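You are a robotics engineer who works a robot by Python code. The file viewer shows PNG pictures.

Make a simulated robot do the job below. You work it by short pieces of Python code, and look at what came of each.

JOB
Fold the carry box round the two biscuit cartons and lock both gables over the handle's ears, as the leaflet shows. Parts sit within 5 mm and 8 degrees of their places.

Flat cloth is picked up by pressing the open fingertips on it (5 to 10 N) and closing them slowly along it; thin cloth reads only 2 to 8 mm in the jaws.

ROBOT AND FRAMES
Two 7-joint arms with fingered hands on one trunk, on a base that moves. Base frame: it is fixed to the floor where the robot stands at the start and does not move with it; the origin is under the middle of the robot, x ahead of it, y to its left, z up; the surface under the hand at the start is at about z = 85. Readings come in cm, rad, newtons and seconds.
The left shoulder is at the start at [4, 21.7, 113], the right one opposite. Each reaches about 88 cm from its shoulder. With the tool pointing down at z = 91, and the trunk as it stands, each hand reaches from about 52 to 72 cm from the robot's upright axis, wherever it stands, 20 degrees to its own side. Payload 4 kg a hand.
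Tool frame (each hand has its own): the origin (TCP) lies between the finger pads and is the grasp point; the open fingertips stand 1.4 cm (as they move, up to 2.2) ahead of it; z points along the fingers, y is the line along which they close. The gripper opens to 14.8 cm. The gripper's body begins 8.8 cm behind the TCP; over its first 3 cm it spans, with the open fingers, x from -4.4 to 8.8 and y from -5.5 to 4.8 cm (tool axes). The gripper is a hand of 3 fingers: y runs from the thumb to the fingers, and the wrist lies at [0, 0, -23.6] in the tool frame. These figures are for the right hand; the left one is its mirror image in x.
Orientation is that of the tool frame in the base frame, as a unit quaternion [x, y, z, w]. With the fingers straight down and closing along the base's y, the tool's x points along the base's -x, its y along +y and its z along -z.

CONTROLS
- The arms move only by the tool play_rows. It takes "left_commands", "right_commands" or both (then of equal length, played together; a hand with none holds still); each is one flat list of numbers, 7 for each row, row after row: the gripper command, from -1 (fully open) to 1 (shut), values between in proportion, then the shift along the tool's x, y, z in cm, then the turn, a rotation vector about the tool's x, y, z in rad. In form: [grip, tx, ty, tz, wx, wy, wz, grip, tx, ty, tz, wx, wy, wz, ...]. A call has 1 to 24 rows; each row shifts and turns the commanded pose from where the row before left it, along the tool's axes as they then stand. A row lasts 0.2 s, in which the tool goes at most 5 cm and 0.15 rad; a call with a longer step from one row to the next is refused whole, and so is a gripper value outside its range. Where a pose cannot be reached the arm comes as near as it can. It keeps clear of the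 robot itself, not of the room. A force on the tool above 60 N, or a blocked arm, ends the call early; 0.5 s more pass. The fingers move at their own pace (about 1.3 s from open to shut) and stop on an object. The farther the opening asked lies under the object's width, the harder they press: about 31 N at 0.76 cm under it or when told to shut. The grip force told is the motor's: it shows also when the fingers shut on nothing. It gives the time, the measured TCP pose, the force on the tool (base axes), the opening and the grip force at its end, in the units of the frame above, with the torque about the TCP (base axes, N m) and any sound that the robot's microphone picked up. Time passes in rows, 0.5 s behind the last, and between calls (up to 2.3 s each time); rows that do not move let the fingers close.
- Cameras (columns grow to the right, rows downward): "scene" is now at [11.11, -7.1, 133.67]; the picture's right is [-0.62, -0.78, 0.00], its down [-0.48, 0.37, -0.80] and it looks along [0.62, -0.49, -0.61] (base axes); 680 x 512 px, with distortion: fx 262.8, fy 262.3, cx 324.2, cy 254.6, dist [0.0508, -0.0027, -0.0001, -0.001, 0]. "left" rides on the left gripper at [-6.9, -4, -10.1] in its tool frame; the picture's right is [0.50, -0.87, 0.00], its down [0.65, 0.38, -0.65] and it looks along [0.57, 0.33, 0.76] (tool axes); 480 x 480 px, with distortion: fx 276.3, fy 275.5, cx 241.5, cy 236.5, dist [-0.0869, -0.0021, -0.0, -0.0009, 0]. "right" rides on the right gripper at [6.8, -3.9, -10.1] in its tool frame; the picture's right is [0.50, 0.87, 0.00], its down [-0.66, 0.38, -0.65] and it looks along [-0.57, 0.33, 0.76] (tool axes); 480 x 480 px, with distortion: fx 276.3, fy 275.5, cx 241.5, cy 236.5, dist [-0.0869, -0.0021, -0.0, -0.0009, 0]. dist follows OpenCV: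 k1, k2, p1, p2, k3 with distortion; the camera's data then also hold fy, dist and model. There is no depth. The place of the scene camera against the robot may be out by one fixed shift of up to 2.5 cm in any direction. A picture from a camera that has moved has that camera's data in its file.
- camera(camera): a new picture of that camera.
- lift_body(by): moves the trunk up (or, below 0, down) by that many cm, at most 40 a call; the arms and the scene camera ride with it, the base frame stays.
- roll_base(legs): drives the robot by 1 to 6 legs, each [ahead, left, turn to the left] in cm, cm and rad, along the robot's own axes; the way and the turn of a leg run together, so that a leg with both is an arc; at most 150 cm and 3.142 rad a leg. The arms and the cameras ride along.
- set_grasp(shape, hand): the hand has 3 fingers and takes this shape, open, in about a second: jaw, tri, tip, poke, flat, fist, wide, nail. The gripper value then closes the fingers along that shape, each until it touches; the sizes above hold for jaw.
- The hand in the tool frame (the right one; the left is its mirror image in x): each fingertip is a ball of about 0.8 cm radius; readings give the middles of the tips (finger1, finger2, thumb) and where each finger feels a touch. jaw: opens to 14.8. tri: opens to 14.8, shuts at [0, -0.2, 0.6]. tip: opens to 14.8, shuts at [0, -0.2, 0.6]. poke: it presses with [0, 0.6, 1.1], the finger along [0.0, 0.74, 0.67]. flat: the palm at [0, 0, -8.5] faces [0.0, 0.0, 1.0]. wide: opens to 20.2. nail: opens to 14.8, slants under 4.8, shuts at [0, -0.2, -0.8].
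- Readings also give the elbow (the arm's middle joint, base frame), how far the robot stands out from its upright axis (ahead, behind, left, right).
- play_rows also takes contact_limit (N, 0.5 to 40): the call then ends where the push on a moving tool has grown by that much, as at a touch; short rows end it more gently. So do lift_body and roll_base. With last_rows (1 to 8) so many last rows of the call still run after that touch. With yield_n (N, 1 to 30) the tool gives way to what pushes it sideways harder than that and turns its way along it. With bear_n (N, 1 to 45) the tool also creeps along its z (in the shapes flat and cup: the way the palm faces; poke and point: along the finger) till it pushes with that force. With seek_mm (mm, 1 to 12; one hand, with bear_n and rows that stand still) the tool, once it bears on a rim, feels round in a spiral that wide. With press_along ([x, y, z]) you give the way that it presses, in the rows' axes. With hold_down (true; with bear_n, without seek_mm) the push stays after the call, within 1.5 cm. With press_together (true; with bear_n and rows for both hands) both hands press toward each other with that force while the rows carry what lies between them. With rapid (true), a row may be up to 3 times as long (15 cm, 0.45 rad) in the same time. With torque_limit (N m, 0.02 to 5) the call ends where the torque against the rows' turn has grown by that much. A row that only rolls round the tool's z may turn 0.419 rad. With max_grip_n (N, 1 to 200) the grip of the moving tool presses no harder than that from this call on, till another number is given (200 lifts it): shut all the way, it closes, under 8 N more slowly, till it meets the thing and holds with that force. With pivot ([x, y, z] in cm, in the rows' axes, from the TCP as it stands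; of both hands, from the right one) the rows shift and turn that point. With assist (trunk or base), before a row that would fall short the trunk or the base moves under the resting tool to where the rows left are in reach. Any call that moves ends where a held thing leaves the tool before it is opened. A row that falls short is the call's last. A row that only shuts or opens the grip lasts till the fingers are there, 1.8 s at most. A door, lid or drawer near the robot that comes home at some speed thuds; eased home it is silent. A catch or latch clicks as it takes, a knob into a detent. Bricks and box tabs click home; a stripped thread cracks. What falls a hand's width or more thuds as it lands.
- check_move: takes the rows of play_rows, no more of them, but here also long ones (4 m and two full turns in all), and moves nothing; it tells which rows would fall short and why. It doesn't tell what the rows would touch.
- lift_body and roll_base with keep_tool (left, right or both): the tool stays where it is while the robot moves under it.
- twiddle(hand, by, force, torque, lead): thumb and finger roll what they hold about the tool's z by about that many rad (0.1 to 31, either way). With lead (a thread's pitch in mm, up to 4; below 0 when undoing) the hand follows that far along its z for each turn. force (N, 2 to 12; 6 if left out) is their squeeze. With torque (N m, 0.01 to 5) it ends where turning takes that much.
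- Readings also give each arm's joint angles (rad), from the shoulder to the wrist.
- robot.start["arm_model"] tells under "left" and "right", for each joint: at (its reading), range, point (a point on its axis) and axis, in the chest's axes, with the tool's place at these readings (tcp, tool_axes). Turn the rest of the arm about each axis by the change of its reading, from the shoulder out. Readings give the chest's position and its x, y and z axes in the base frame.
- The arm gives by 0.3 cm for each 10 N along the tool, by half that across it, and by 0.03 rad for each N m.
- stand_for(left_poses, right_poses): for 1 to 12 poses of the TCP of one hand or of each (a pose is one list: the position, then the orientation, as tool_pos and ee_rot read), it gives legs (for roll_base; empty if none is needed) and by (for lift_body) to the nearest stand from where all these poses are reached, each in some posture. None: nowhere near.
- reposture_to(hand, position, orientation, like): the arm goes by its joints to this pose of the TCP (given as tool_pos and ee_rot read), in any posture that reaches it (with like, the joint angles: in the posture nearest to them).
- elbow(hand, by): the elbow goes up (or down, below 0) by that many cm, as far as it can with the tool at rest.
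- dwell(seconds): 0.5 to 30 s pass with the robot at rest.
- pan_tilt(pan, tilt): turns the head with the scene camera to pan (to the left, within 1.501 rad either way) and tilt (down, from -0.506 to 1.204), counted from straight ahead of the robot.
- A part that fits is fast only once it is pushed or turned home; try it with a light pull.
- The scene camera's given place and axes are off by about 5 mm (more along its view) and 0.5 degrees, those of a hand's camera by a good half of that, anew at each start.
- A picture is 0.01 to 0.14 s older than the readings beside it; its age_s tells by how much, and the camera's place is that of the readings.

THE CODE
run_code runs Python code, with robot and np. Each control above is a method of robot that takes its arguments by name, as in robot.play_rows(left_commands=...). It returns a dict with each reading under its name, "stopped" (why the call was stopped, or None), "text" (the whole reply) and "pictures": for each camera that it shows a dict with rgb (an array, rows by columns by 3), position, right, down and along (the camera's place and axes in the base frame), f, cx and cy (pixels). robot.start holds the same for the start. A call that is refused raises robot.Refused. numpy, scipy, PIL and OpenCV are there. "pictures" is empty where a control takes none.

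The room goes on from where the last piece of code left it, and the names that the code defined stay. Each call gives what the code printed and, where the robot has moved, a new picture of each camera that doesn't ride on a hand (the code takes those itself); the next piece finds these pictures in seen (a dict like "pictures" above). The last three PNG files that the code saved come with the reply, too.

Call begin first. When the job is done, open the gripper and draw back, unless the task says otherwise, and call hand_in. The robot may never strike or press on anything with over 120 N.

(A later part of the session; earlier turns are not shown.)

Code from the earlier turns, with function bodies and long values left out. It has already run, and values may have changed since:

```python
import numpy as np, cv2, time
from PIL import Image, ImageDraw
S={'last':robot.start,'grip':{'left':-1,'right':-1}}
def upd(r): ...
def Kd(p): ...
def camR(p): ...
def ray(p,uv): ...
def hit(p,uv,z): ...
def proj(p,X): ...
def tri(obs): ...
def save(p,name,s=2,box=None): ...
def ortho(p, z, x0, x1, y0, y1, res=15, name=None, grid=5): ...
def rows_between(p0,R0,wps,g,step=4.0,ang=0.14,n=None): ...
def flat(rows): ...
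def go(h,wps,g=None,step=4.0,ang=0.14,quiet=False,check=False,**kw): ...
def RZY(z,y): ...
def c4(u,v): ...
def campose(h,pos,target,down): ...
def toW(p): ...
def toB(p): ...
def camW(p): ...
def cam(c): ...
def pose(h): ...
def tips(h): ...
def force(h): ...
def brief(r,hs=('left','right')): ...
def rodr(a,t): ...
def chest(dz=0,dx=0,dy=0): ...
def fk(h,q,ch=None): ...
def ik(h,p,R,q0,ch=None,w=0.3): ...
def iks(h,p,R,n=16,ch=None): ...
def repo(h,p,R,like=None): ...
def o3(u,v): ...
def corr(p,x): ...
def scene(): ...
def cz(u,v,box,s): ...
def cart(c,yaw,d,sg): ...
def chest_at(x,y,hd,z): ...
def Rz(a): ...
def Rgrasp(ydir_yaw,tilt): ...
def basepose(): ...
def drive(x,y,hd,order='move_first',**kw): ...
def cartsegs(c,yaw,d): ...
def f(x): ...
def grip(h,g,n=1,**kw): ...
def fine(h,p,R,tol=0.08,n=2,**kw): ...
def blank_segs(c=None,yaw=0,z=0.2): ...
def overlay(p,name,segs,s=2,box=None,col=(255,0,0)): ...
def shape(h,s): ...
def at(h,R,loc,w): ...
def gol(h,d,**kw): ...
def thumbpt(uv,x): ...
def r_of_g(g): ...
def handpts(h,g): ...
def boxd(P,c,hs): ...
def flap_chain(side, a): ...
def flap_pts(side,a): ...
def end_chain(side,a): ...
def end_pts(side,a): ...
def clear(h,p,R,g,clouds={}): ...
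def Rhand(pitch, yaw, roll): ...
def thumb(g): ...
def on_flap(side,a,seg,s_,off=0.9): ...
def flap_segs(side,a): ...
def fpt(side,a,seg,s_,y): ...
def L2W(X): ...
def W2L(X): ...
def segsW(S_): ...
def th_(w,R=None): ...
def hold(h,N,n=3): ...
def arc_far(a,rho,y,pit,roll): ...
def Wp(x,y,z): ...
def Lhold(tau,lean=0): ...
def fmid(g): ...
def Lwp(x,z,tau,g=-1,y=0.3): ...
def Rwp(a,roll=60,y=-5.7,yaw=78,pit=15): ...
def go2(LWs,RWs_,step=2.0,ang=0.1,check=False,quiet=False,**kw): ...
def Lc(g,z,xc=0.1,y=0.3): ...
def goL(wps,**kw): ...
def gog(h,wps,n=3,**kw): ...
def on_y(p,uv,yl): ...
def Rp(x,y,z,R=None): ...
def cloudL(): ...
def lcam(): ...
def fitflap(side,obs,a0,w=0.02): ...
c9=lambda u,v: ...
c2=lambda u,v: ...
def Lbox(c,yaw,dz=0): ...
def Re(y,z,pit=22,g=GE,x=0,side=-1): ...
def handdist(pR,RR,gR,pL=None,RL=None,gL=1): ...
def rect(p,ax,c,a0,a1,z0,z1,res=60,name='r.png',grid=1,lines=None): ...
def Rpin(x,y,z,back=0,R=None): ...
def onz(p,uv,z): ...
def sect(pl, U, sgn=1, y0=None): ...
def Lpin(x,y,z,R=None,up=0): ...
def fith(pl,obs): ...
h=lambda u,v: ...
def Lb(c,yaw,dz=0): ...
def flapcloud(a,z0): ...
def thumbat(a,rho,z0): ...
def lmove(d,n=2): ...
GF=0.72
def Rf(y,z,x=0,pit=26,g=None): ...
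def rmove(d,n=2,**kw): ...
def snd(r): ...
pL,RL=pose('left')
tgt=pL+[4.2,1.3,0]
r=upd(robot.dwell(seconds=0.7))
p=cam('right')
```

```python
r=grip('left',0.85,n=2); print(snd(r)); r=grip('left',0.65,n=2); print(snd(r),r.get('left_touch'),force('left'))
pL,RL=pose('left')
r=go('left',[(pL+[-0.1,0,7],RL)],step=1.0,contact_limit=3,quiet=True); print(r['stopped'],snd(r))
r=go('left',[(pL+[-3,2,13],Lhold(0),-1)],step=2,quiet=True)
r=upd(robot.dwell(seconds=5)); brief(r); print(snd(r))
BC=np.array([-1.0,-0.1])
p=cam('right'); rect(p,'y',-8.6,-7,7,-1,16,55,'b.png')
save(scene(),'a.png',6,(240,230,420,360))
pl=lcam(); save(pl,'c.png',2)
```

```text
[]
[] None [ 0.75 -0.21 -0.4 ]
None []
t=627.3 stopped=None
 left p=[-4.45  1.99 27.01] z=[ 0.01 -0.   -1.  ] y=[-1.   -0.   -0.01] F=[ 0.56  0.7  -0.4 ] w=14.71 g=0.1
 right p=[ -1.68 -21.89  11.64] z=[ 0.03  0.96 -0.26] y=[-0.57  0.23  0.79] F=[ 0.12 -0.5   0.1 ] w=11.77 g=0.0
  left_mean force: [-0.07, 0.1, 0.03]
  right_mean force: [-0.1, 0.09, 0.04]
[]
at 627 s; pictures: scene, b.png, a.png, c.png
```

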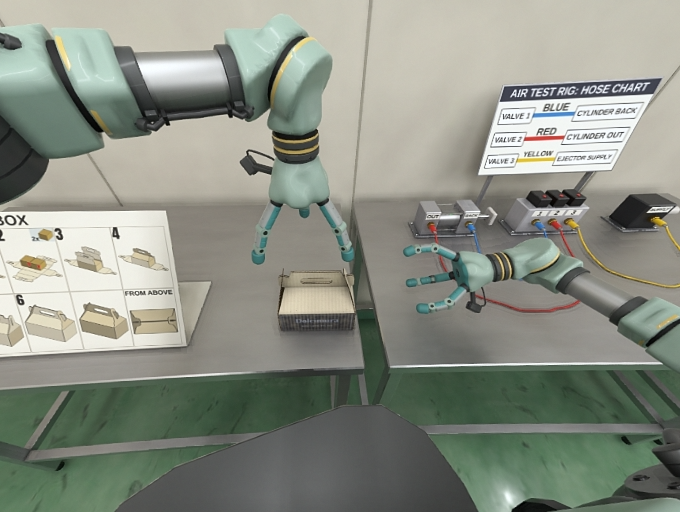

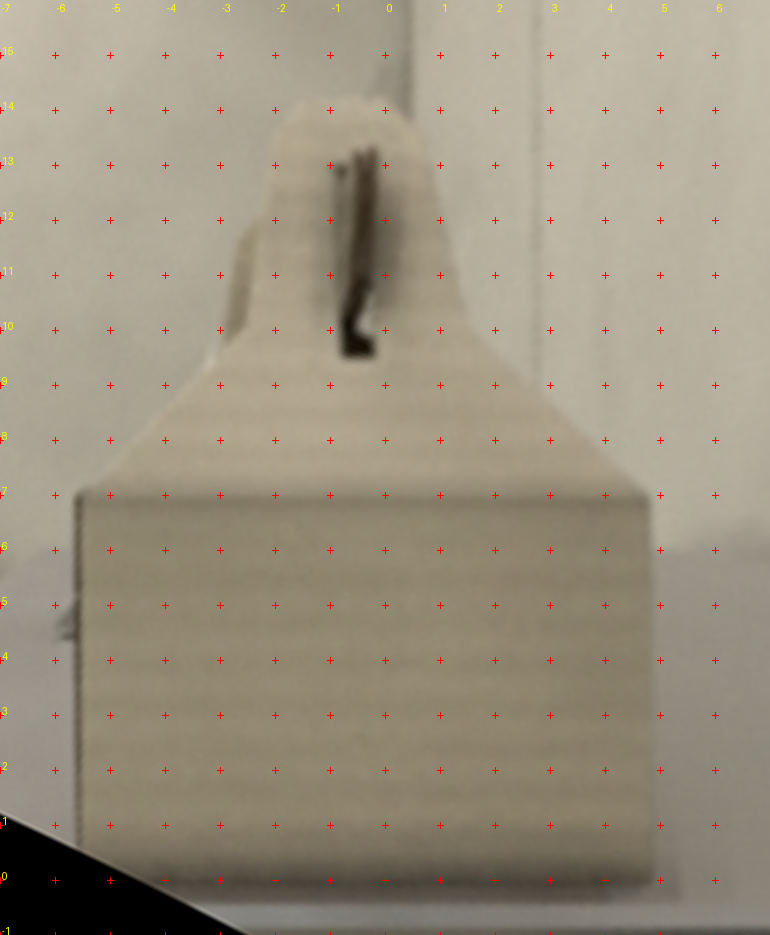

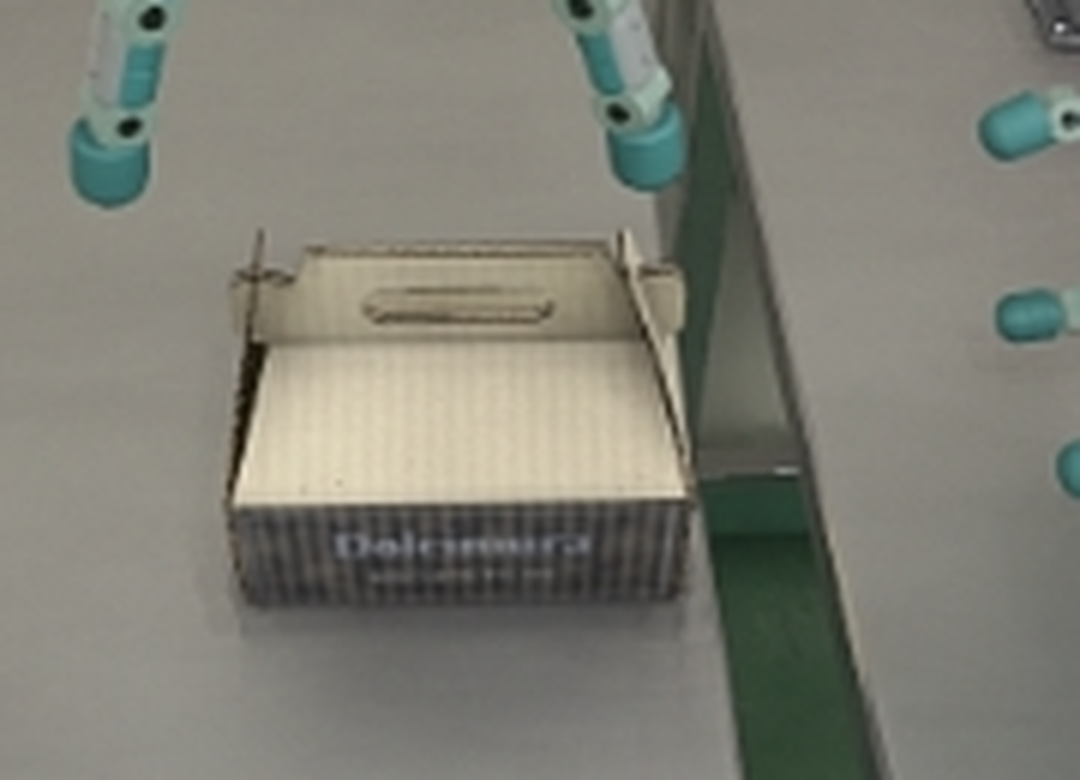

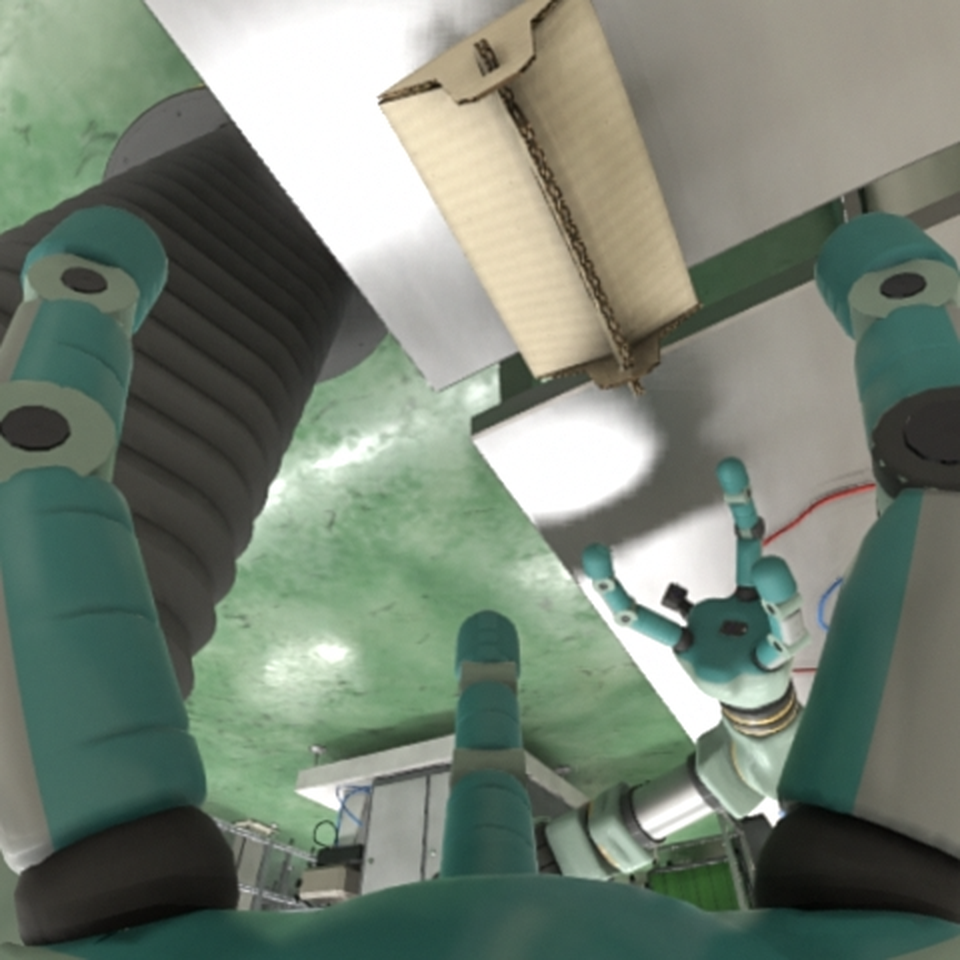

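```python
BC=np.array([-1.35,-0.1])
rect(scene(),'x',0,-10,10,6,17,55,'a.png')
# right camera: side view from the near side
Rs=Rhand(10,20,-30)
def campose(R,cpos,h='right'): return np.array(cpos,float)-R.apply([6.8 if h=='right' else -6.9,-3.95,-10.1])
print(Rs.apply([-0.57,0.33,0.76]), campose(Rs,[-24,-6,13]))
r=upd(robot.dwell(seconds=10)); print(snd(r))
rect(scene(),'x',0,-10,10,6,17,55,'b.png')
save(lcam(),'c.png',6,(180,0,320,110))
```

```text
[ 0.91 -0.02  0.43] [-12.2   -5.87  17.96]
[]
at 637 s; pictures: scene, a.png, b.png, c.png
```

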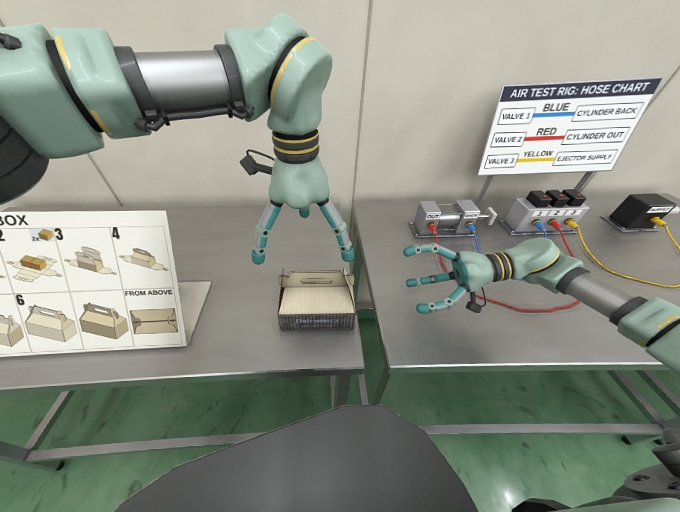

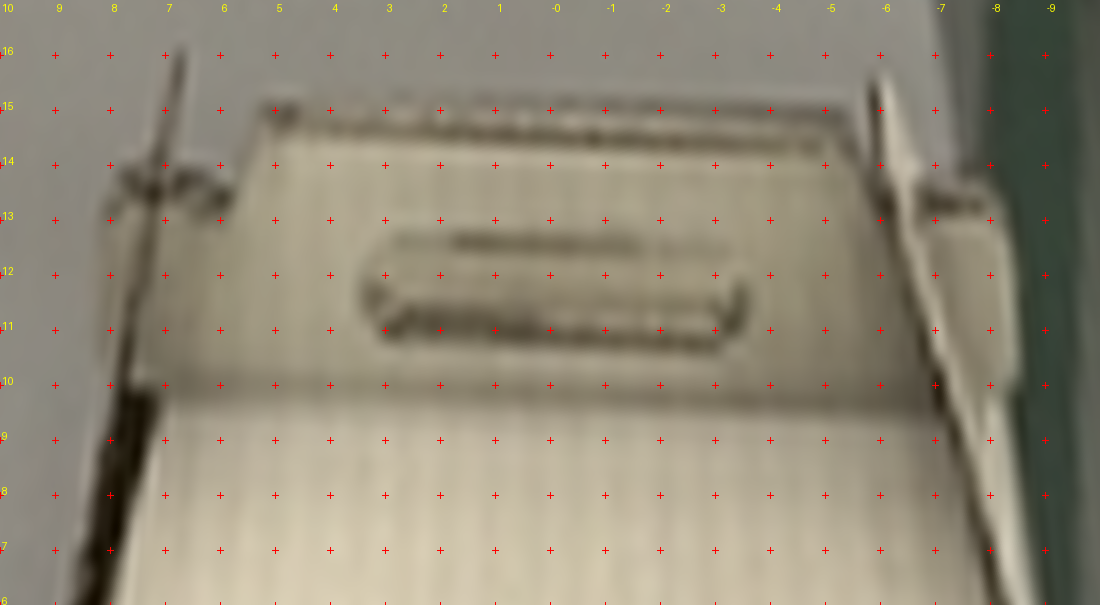

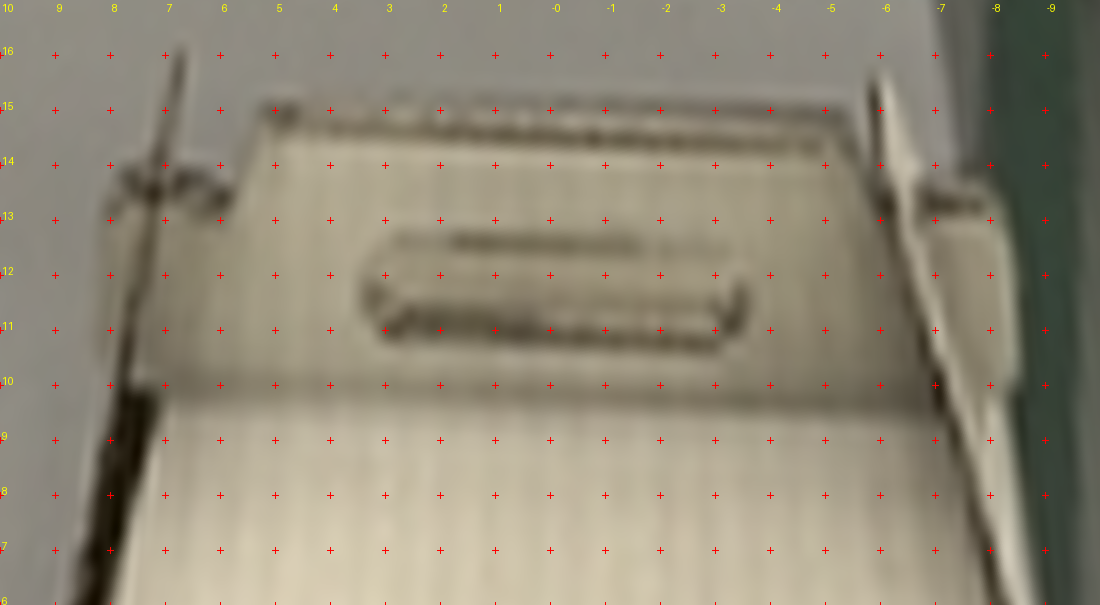

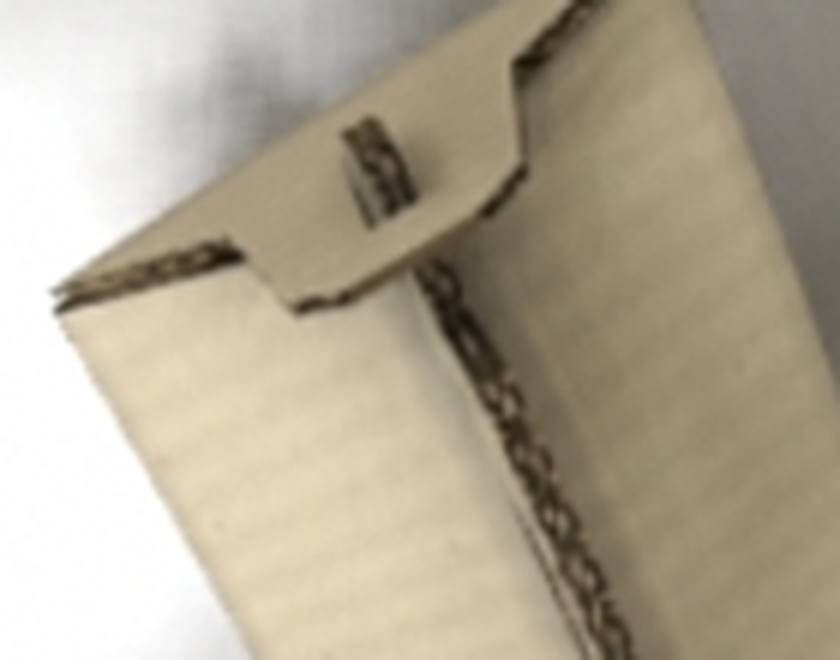

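```python
BC=np.array([-1.35,-0.2]); BY=0.0
def Lf(y,z,x=0,pit=52,g=None):
    g=GF if g is None else g
    R=Rz(BY)*Rhand(pit,-90,0); return (at('left',R,fmid(g),Wp(x,y,z)),R,g)
w=Lf(12,12); print(w[0]-23.6*w[1].apply([0,0,1]))
wps=[(np.array([-4,8,27.]),Rhand(75,-130,0),0),Lf(13,20),Lf(11.5,12)]
print(Lhold(0).as_matrix(),Rhand(90,-180,0).as_matrix())
go('left',wps,check=True)
go('right',[Rf(-14,12.5),Rf(-9,11.3)],check=True)
```

```text
[-1.35 27.42 30.5 ]
[[ 0. -1.  0.]
 [-1.  0. -0.]
 [ 0.  0. -1.]] [[ 0. -1. -0.]
 [-1. -0. -0.]
 [-0.  0. -1.]]
every row is in reach
left fingertips at the last pose, as now bent (base frame): [[41.0, -38.6, 99.0], [53.9, -44.4, 99.0], [51.4, -32.6, 91.5]]
every row is in reach
right fingertips at the last pose, as now bent (base frame): [[35.1, -54.5, 98.6], [45.6, -59.3, 98.6], [38.5, -60.9, 89.6]]
at 637 s; pictures: scene
```

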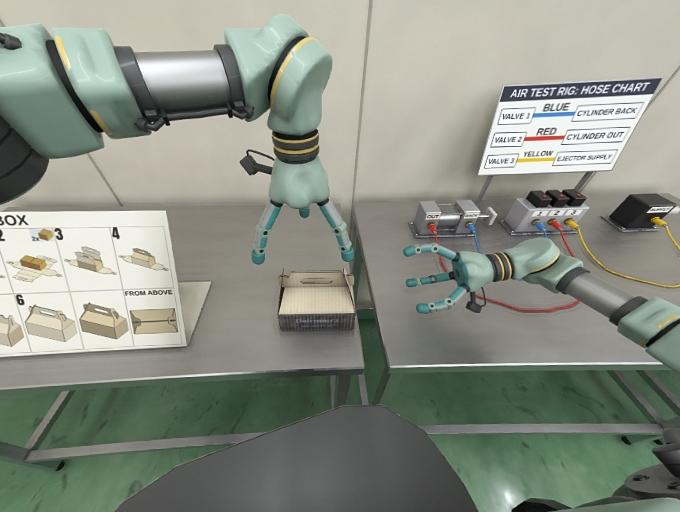

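```python
def Lf(y,z,x=0,pit=62,g=None):
    g=GF if g is None else g
    R=Rz(BY)*Rhand(pit,-90,0); return (at('left',R,fmid(g),Wp(x,y,z)),R,g)
r=go('left',[(np.array([-4,6,27.]),Rhand(80,-135,0),0),Lf(11.5,21),Lf(11.0,16)],step=2.5,quiet=True); print(r['stopped'])
r=go('left',[Lf(10.5,11.4)],step=1,contact_limit=3,quiet=True); print(r['stopped'])
r=go('right',[Rf(-16,12.5),Rf(-11,11.5)],step=2,quiet=True); brief(r)
print([W2L(t) for t in tips('left')],[W2L(t) for t in tips('right')])
pl=lcam(); save(pl,'c.png',2)
p=cam('right'); rect(p,'y',-7.2,-6,6,5,16,70,'b.png')
save(scene(),'a.png',4,(190,160,470,370))
```

```text
None
None
t=645.8 stopped=None
 left p=[-1.21 11.59 11.53] z=[-0.   -0.47 -0.88] y=[ 0.   -0.88  0.47] F=[ 0.03 -0.31 -0.2 ] w=2.11 g=0.0
 right p=[ -1.31 -12.39  11.06] z=[ 0.    0.9  -0.43] y=[0.   0.43 0.9 ] F=[-0.22  0.01 -1.1 ] w=2.07 g=0.1
[array([-1.43, 10.75, 11.44]), array([ 1.71, 10.73, 11.45]), array([ 0.15, 13.06, 10.13])] [array([ -1.35, -11.4 ,  11.59]), array([  1.47, -11.29,  11.64]), array([  0.05, -12.52,   9.16])]
at 646 s; pictures: scene, c.png, b.png, a.png
```

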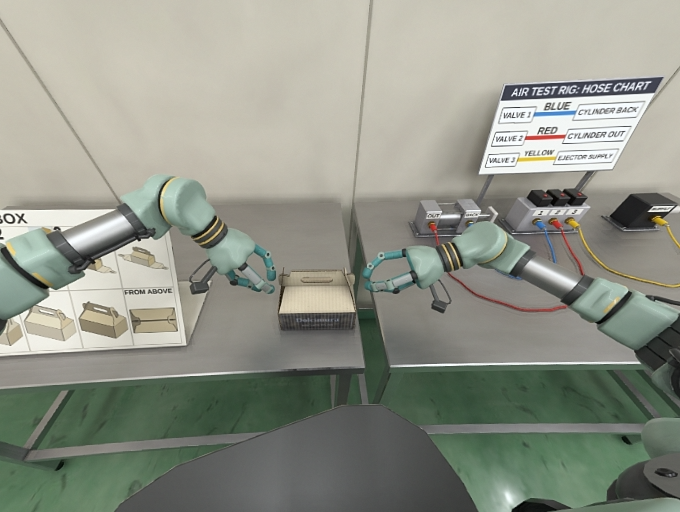

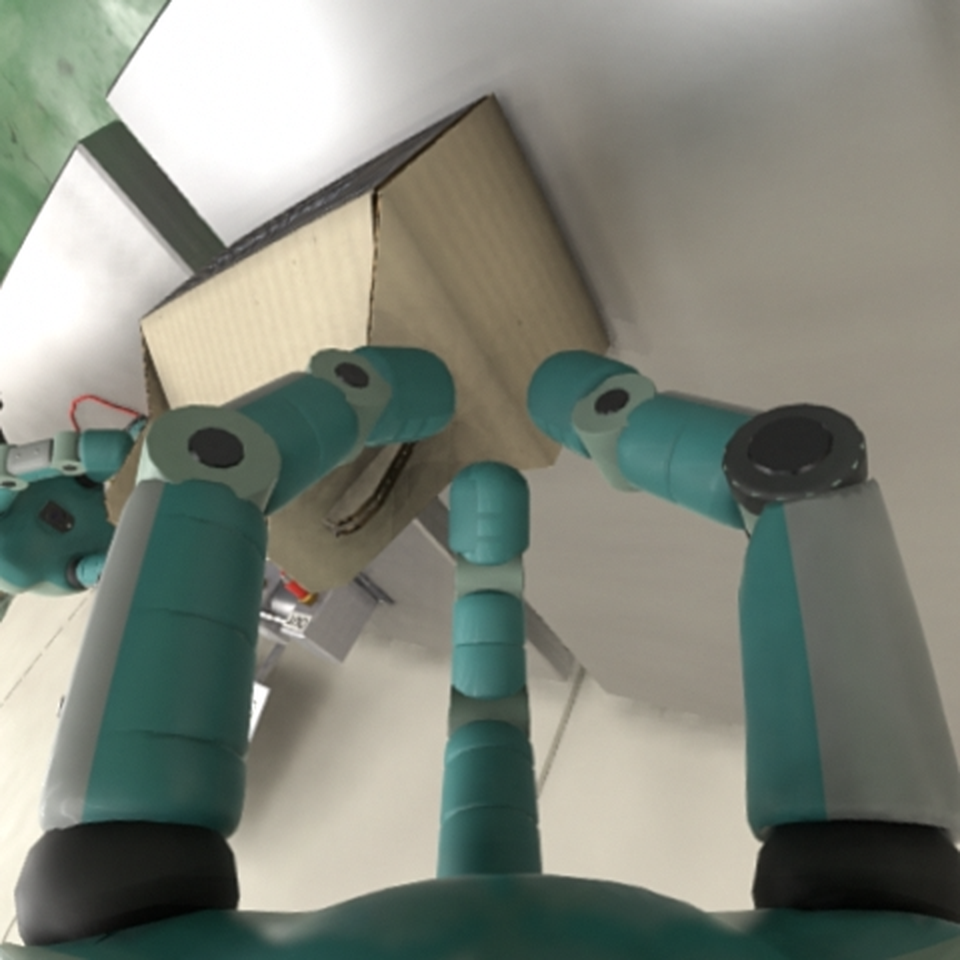

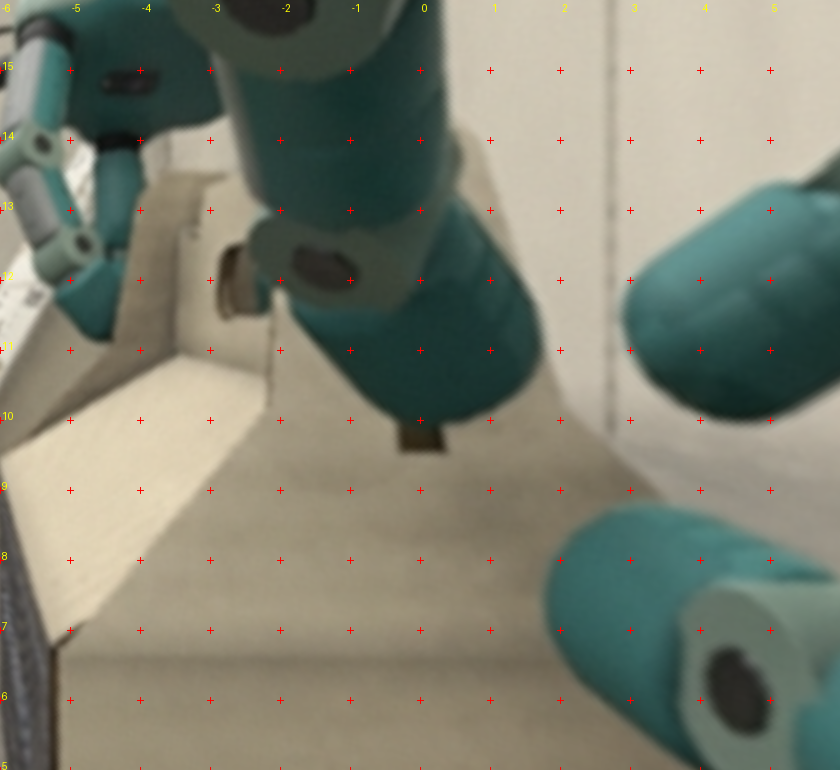

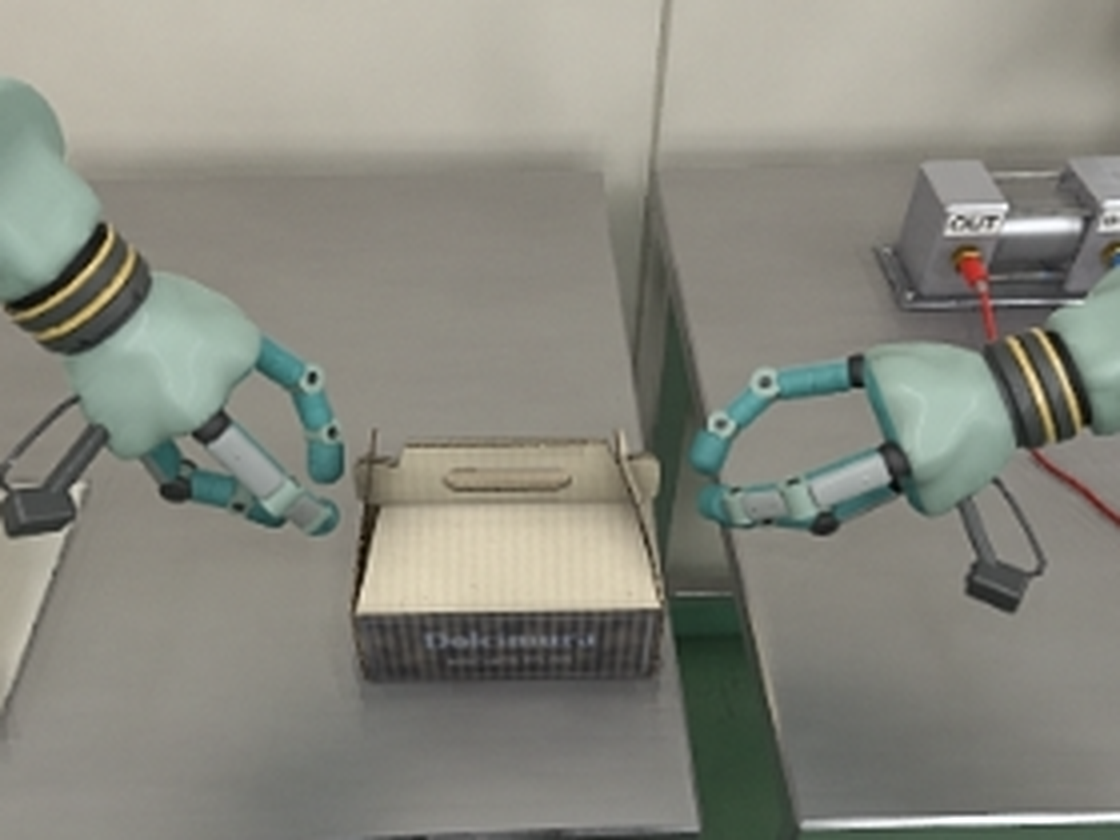

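```python
rect(pl,'y',7.5,-6,6,5,16,70,'a.png')
def hmove(h,d,n=2,**kw):
    R=pose(h)[1]; v=R.inv().apply(Rz(BY).apply(np.array(d,float)))/n; g=float(S['grip'][h])
    return upd(robot.play_rows(**{h+'_commands':[g,*map(float,v),0,0,0]*n+[g,0,0,0,0,0,0]*3},**kw))
r=go('right',[Rf(-8.6,11.3,x=0.0)],step=0.5,contact_limit=2,quiet=True); print(r['stopped'],[W2L(t) for t in tips('right')],r.get('right_touch'))
for i in range(4):
    if r.get('right_touch') and any(r['right_touch']): break
    r=hmove('right',[0,0.15,0],1); print(W2L(tips('right')[0]),r.get('right_touch'),r['right_mean force'])
pl=lcam(); save(pl,'c.png',5,(120,150,280,310))
```

```text
None [array([-1.56, -8.43, 11.27]), array([ 1.61, -8.45, 11.2 ]), array([-0.02, -9.62,  8.7 ])] None
[-1.62 -8.24 11.1 ] None [-0.24, 0.08, 0.23]
[-1.58 -8.27 11.23] None [0.19, -0.01, 0.2]
[-1.7  -8.19 11.24] [None, [-1.21, 1.14, 1.5], None] [0.06, -1.0, 0.23]
at 650 s; pictures: scene, a.png, c.png
```

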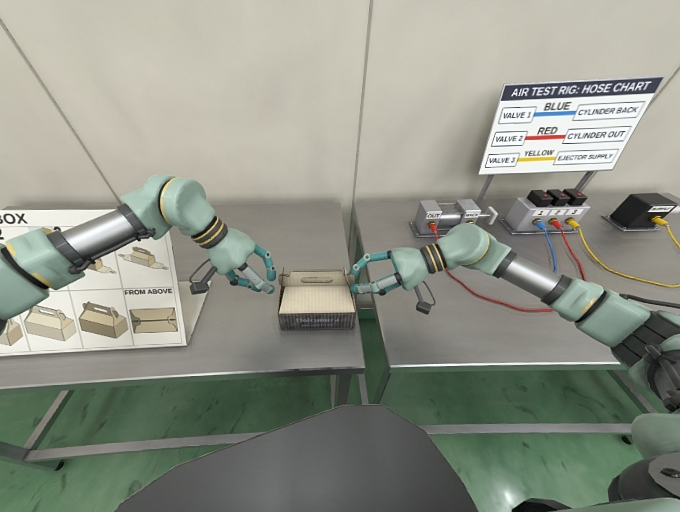

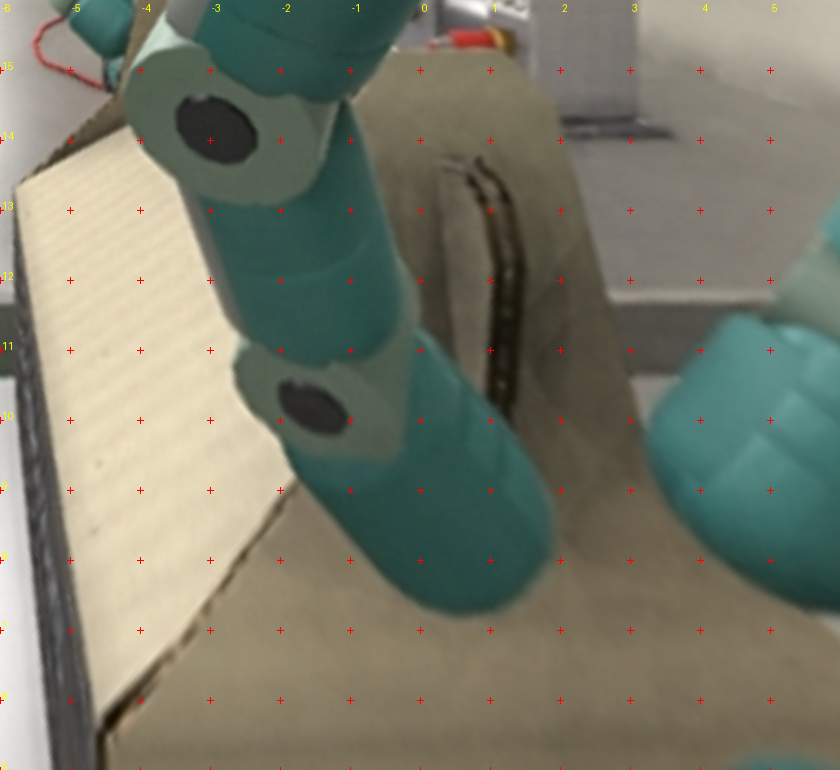

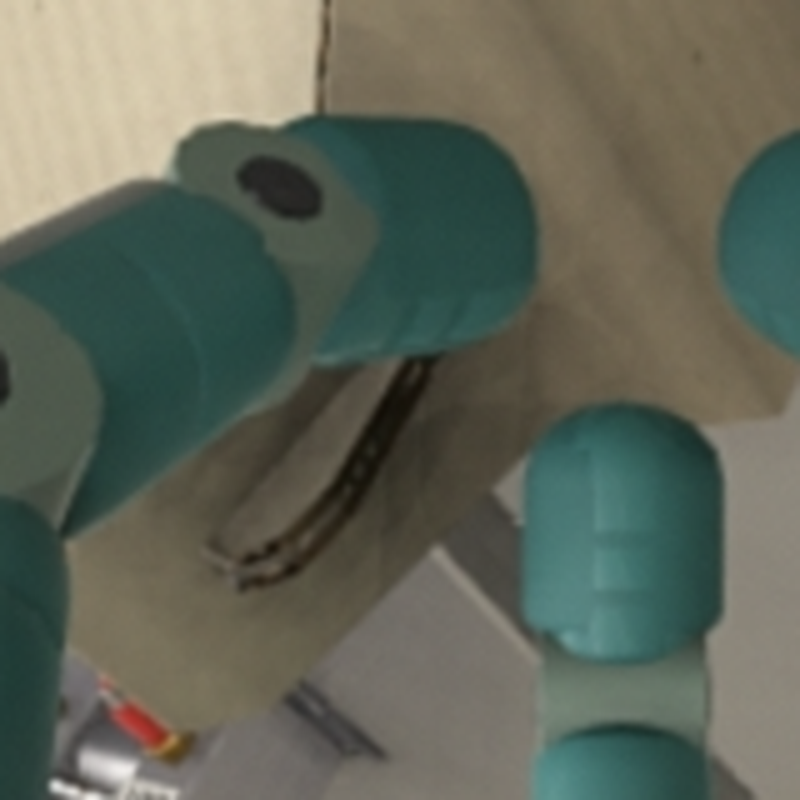

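```python
r=go('left',[Lf(10.2,11.3,x=0.5),Lf(9.0,11.3,x=0.5)],step=0.4,contact_limit=2,quiet=True); print(r['stopped'],[W2L(t) for t in tips('left')],r.get('left_touch'))
for i in range(8):
    r=hmove('left',[0,-0.2,0],1); print(W2L(tips('left')[0]),snd(r),r.get('left_touch'),force('left'),force('right'))
    if r['left_mean force'][0]*0.415+r['left_mean force'][1]*0.91>3.0: break
print(r['left_mean force'])
rect(scene(),'x',0,-10,10,6,17,55,'a.png')
pl=lcam(); save(pl,'c.png',5,(120,150,280,310))
```

```text
None [array([-1.1 ,  8.84, 11.23]), array([ 2.07,  8.89, 11.25]), array([ 0.52, 11.22,  9.92])] [[-1.78, 1.6, 1.06], None, None]
[-1.17  8.61 11.36] [] [[-1.93, 1.59, 1.13], None, None] [-0.28  0.86  0.2 ] [ 0.05  0.13 -0.3 ]
[-1.34  8.4  11.21] ['heard: click, click, click'] [[-1.23, 1.15, 1.56], None, None] [ 0.14  1.38 -0.2 ] [ 0.69 -0.79  0.1 ]
[-1.21  8.44 11.18] [] [[-1.2, 1.27, 1.52], None, None] [-0.43  2.88  0.9 ] [ 0.52 -1.85  0.6 ]
[-1.22  8.45 11.26] [] [[-1.2, 1.15, 1.56], [1.23, 1.15, 1.5], None] [-0.57  4.14  1.8 ] [ 0.56 -3.15  2.  ]
[1.0, 4.37, 1.08]
at 656 s; pictures: scene, a.png, c.png
```

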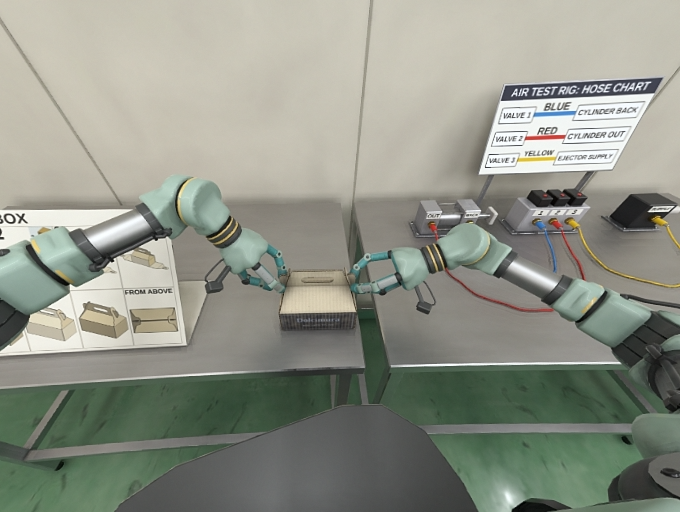

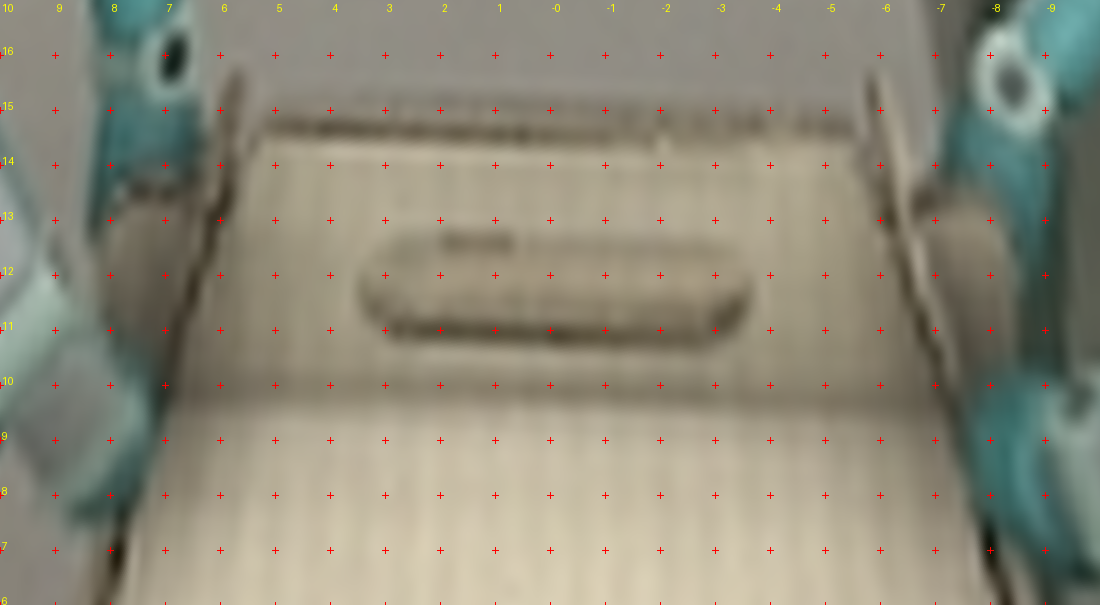

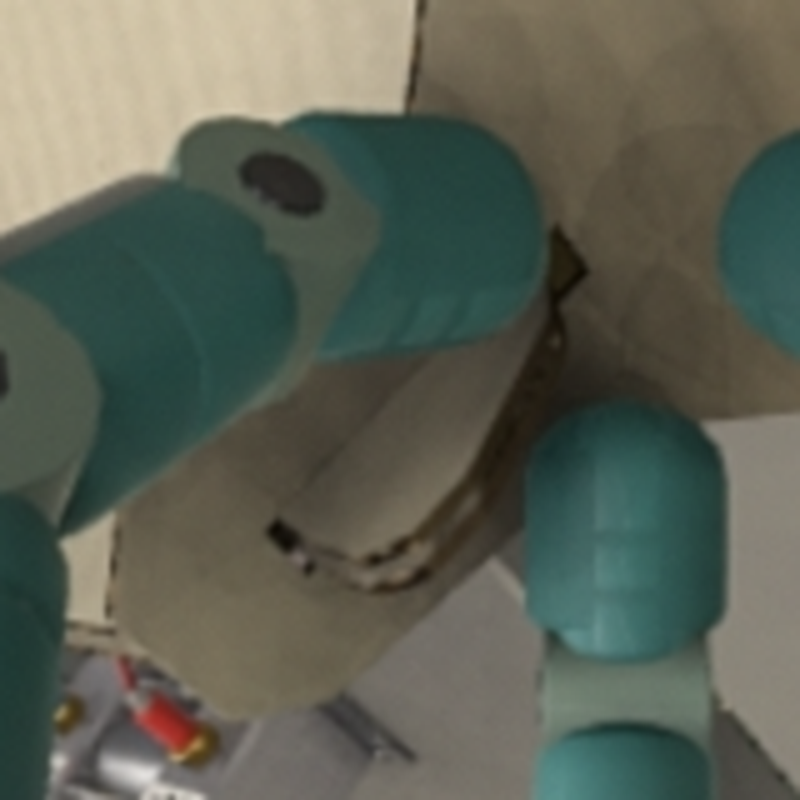

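```python
def bmove(dl,dr,n):
    vl=pose('left')[1].inv().apply(np.array(dl,float))/n; vr=pose('right')[1].inv().apply(np.array(dr,float))/n
    gl,gr=float(S['grip']['left']),float(S['grip']['right'])
    return upd(robot.play_rows(left_commands=[gl,*map(float,vl),0,0,0]*n,right_commands=[gr,*map(float,vr),0,0,0]*n))
r=bmove([0,0.8,0.1],[0,-0.6,0.1],10); print(snd(r),r.get('left_touch'),r.get('right_touch'))
im1=rect(scene(),'x',0,-10,10,8,17,55,None)
r=bmove([0,2.2,0.3],[0,-2.4,0.3],8); print(snd(r),r.get('left_touch'),r.get('right_touch'))
im2=rect(scene(),'x',0,-10,10,8,17,55,None)
r=upd(robot.dwell(seconds=15)); print(snd(r))
im3=rect(scene(),'x',0,-10,10,8,17,55,None)
o=Image.new('RGB',(im1.width,im1.height*3)); [o.paste(i,(0,k*im1.height)) for k,i in enumerate((im1,im2,im3))]; o.save('a.png')
pl=lcam(); save(pl,'c.png',5,(120,150,280,310))
```

```text
[] None None
[] None None
[]
at 676 s; pictures: scene, a.png, c.png
```

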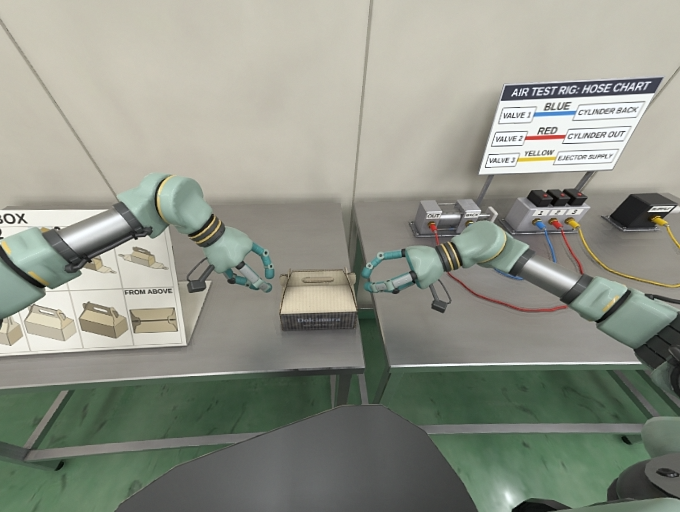

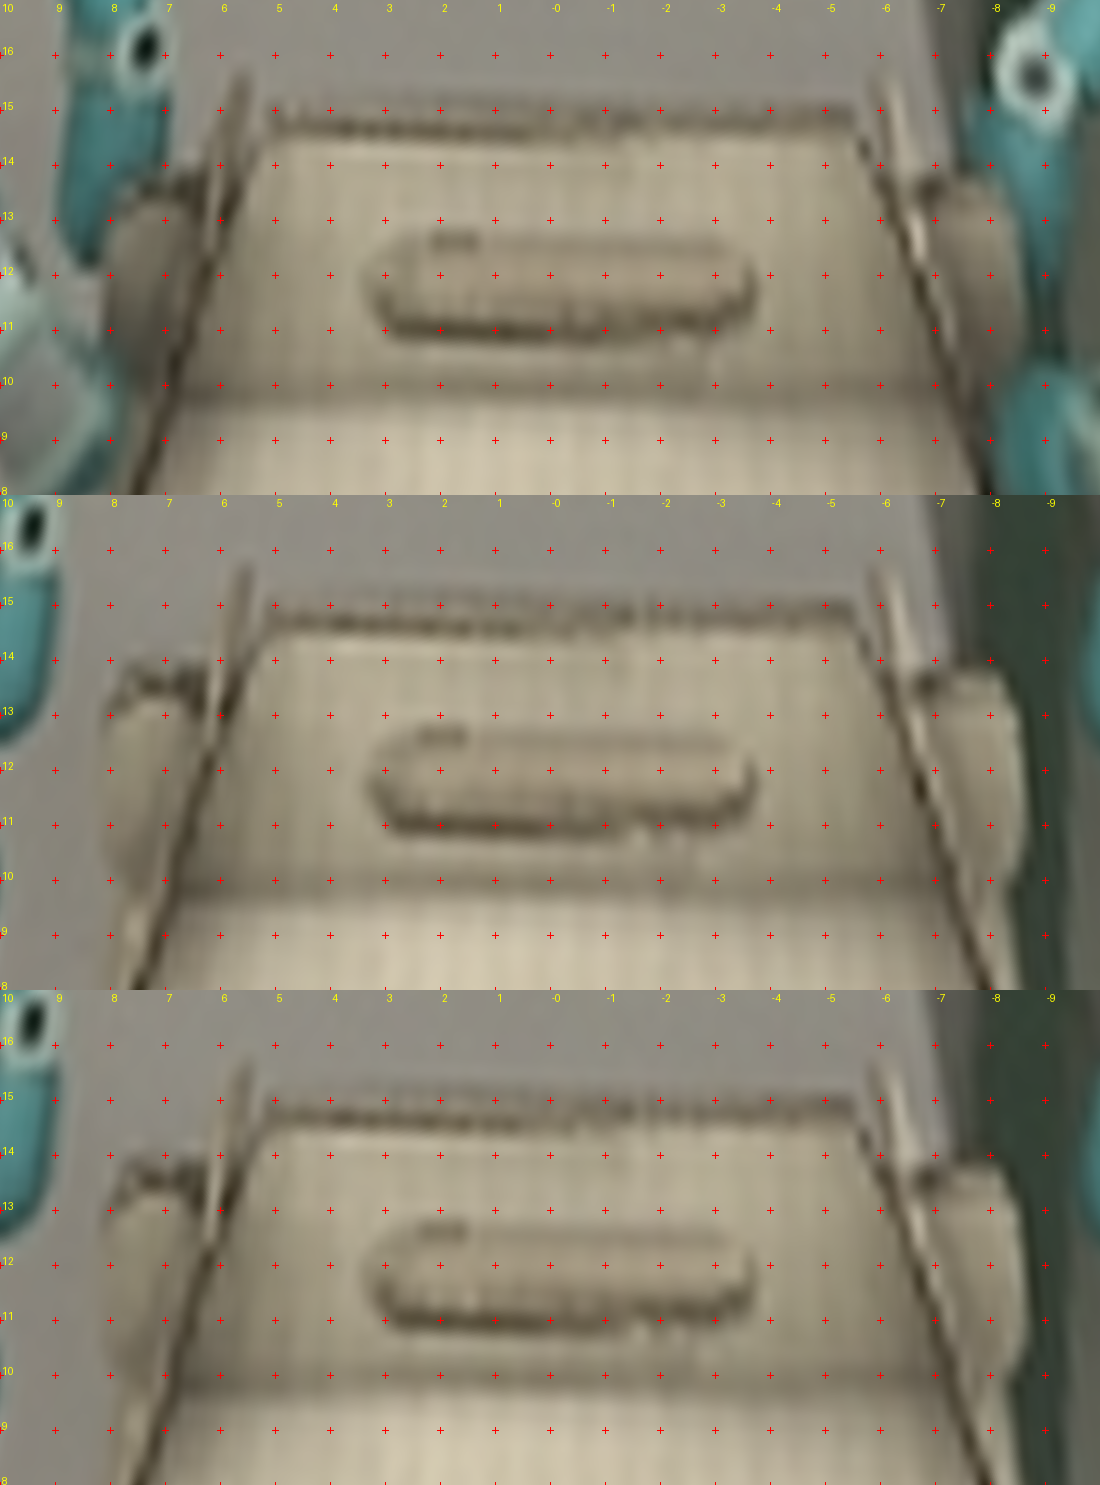

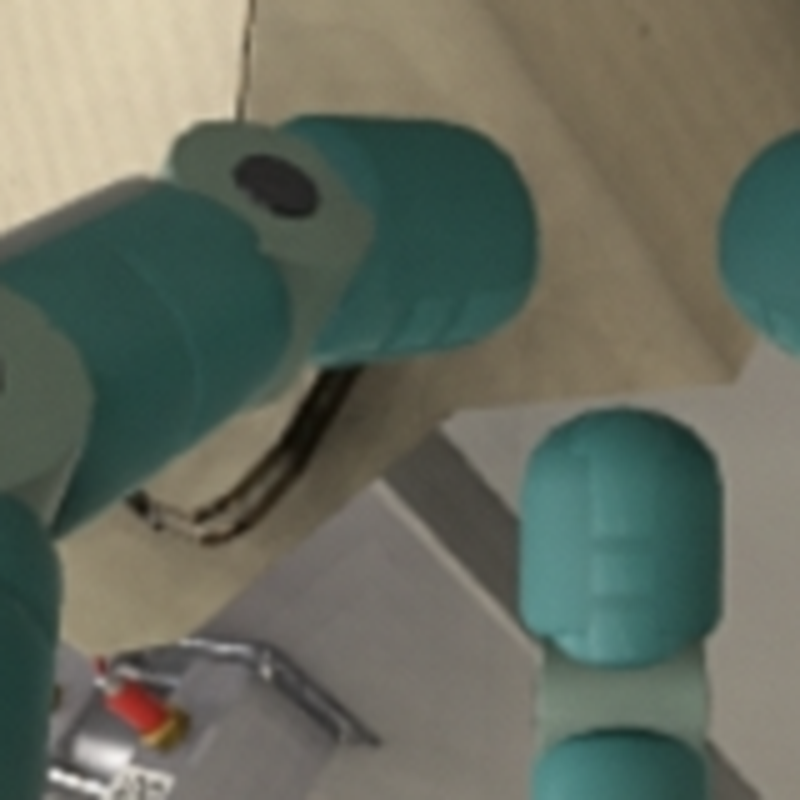

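```python
r=go('right',[Rf(-20,14)],step=2,quiet=True)
Rt=Lhold(15); GT=-0.3
def Lt(x,y,z): return (at('left',Rt,thumb(GT),Wp(x,y,z)),Rt,GT)
wps=[Lf(12,20),(np.array([-5,7,25.]),Rhand(80,-135,0),0.3),Lt(-1.1,3.2,21)]
go('left',wps+[Lt(-1.1,3.2,13.7),Lt(-1.3,-5.2,13.7)],check=True)
r=go('left',wps,step=2.5,quiet=True)
r=go('left',[Lt(-1.15,3.2,16)],step=1.2,quiet=True)
r=go('left',[Lt(-1.1,3.2,13.7)],step=0.4,contact_limit=2,quiet=True); brief(r,('left',)); print([W2L(t) for t in tips('left')])
rect(scene(),'x',0,-10,10,6,17,55,'a.png')
pl=lcam(); save(pl,'c.png',2)
```

```text
every row is in reach
left fingertips at the last pose, as now bent (base frame): [[35.3, -49.8, 97.1], [34.0, -52.8, 97.0], [37.0, -52.4, 97.7]]
t=684.4 stopped=None
 left p=[-8.19  2.88 12.75] z=[ 0.26 -0.   -0.97] y=[-0.97 -0.   -0.26] F=[-0.7   0.34  0.8 ] w=9.39 g=0.1
[array([-9.36,  7.88, 11.42]), array([-9.32, -1.69, 11.44]), array([-1.29,  3.12, 13.63])]
at 684 s; pictures: scene, a.png, c.png
```

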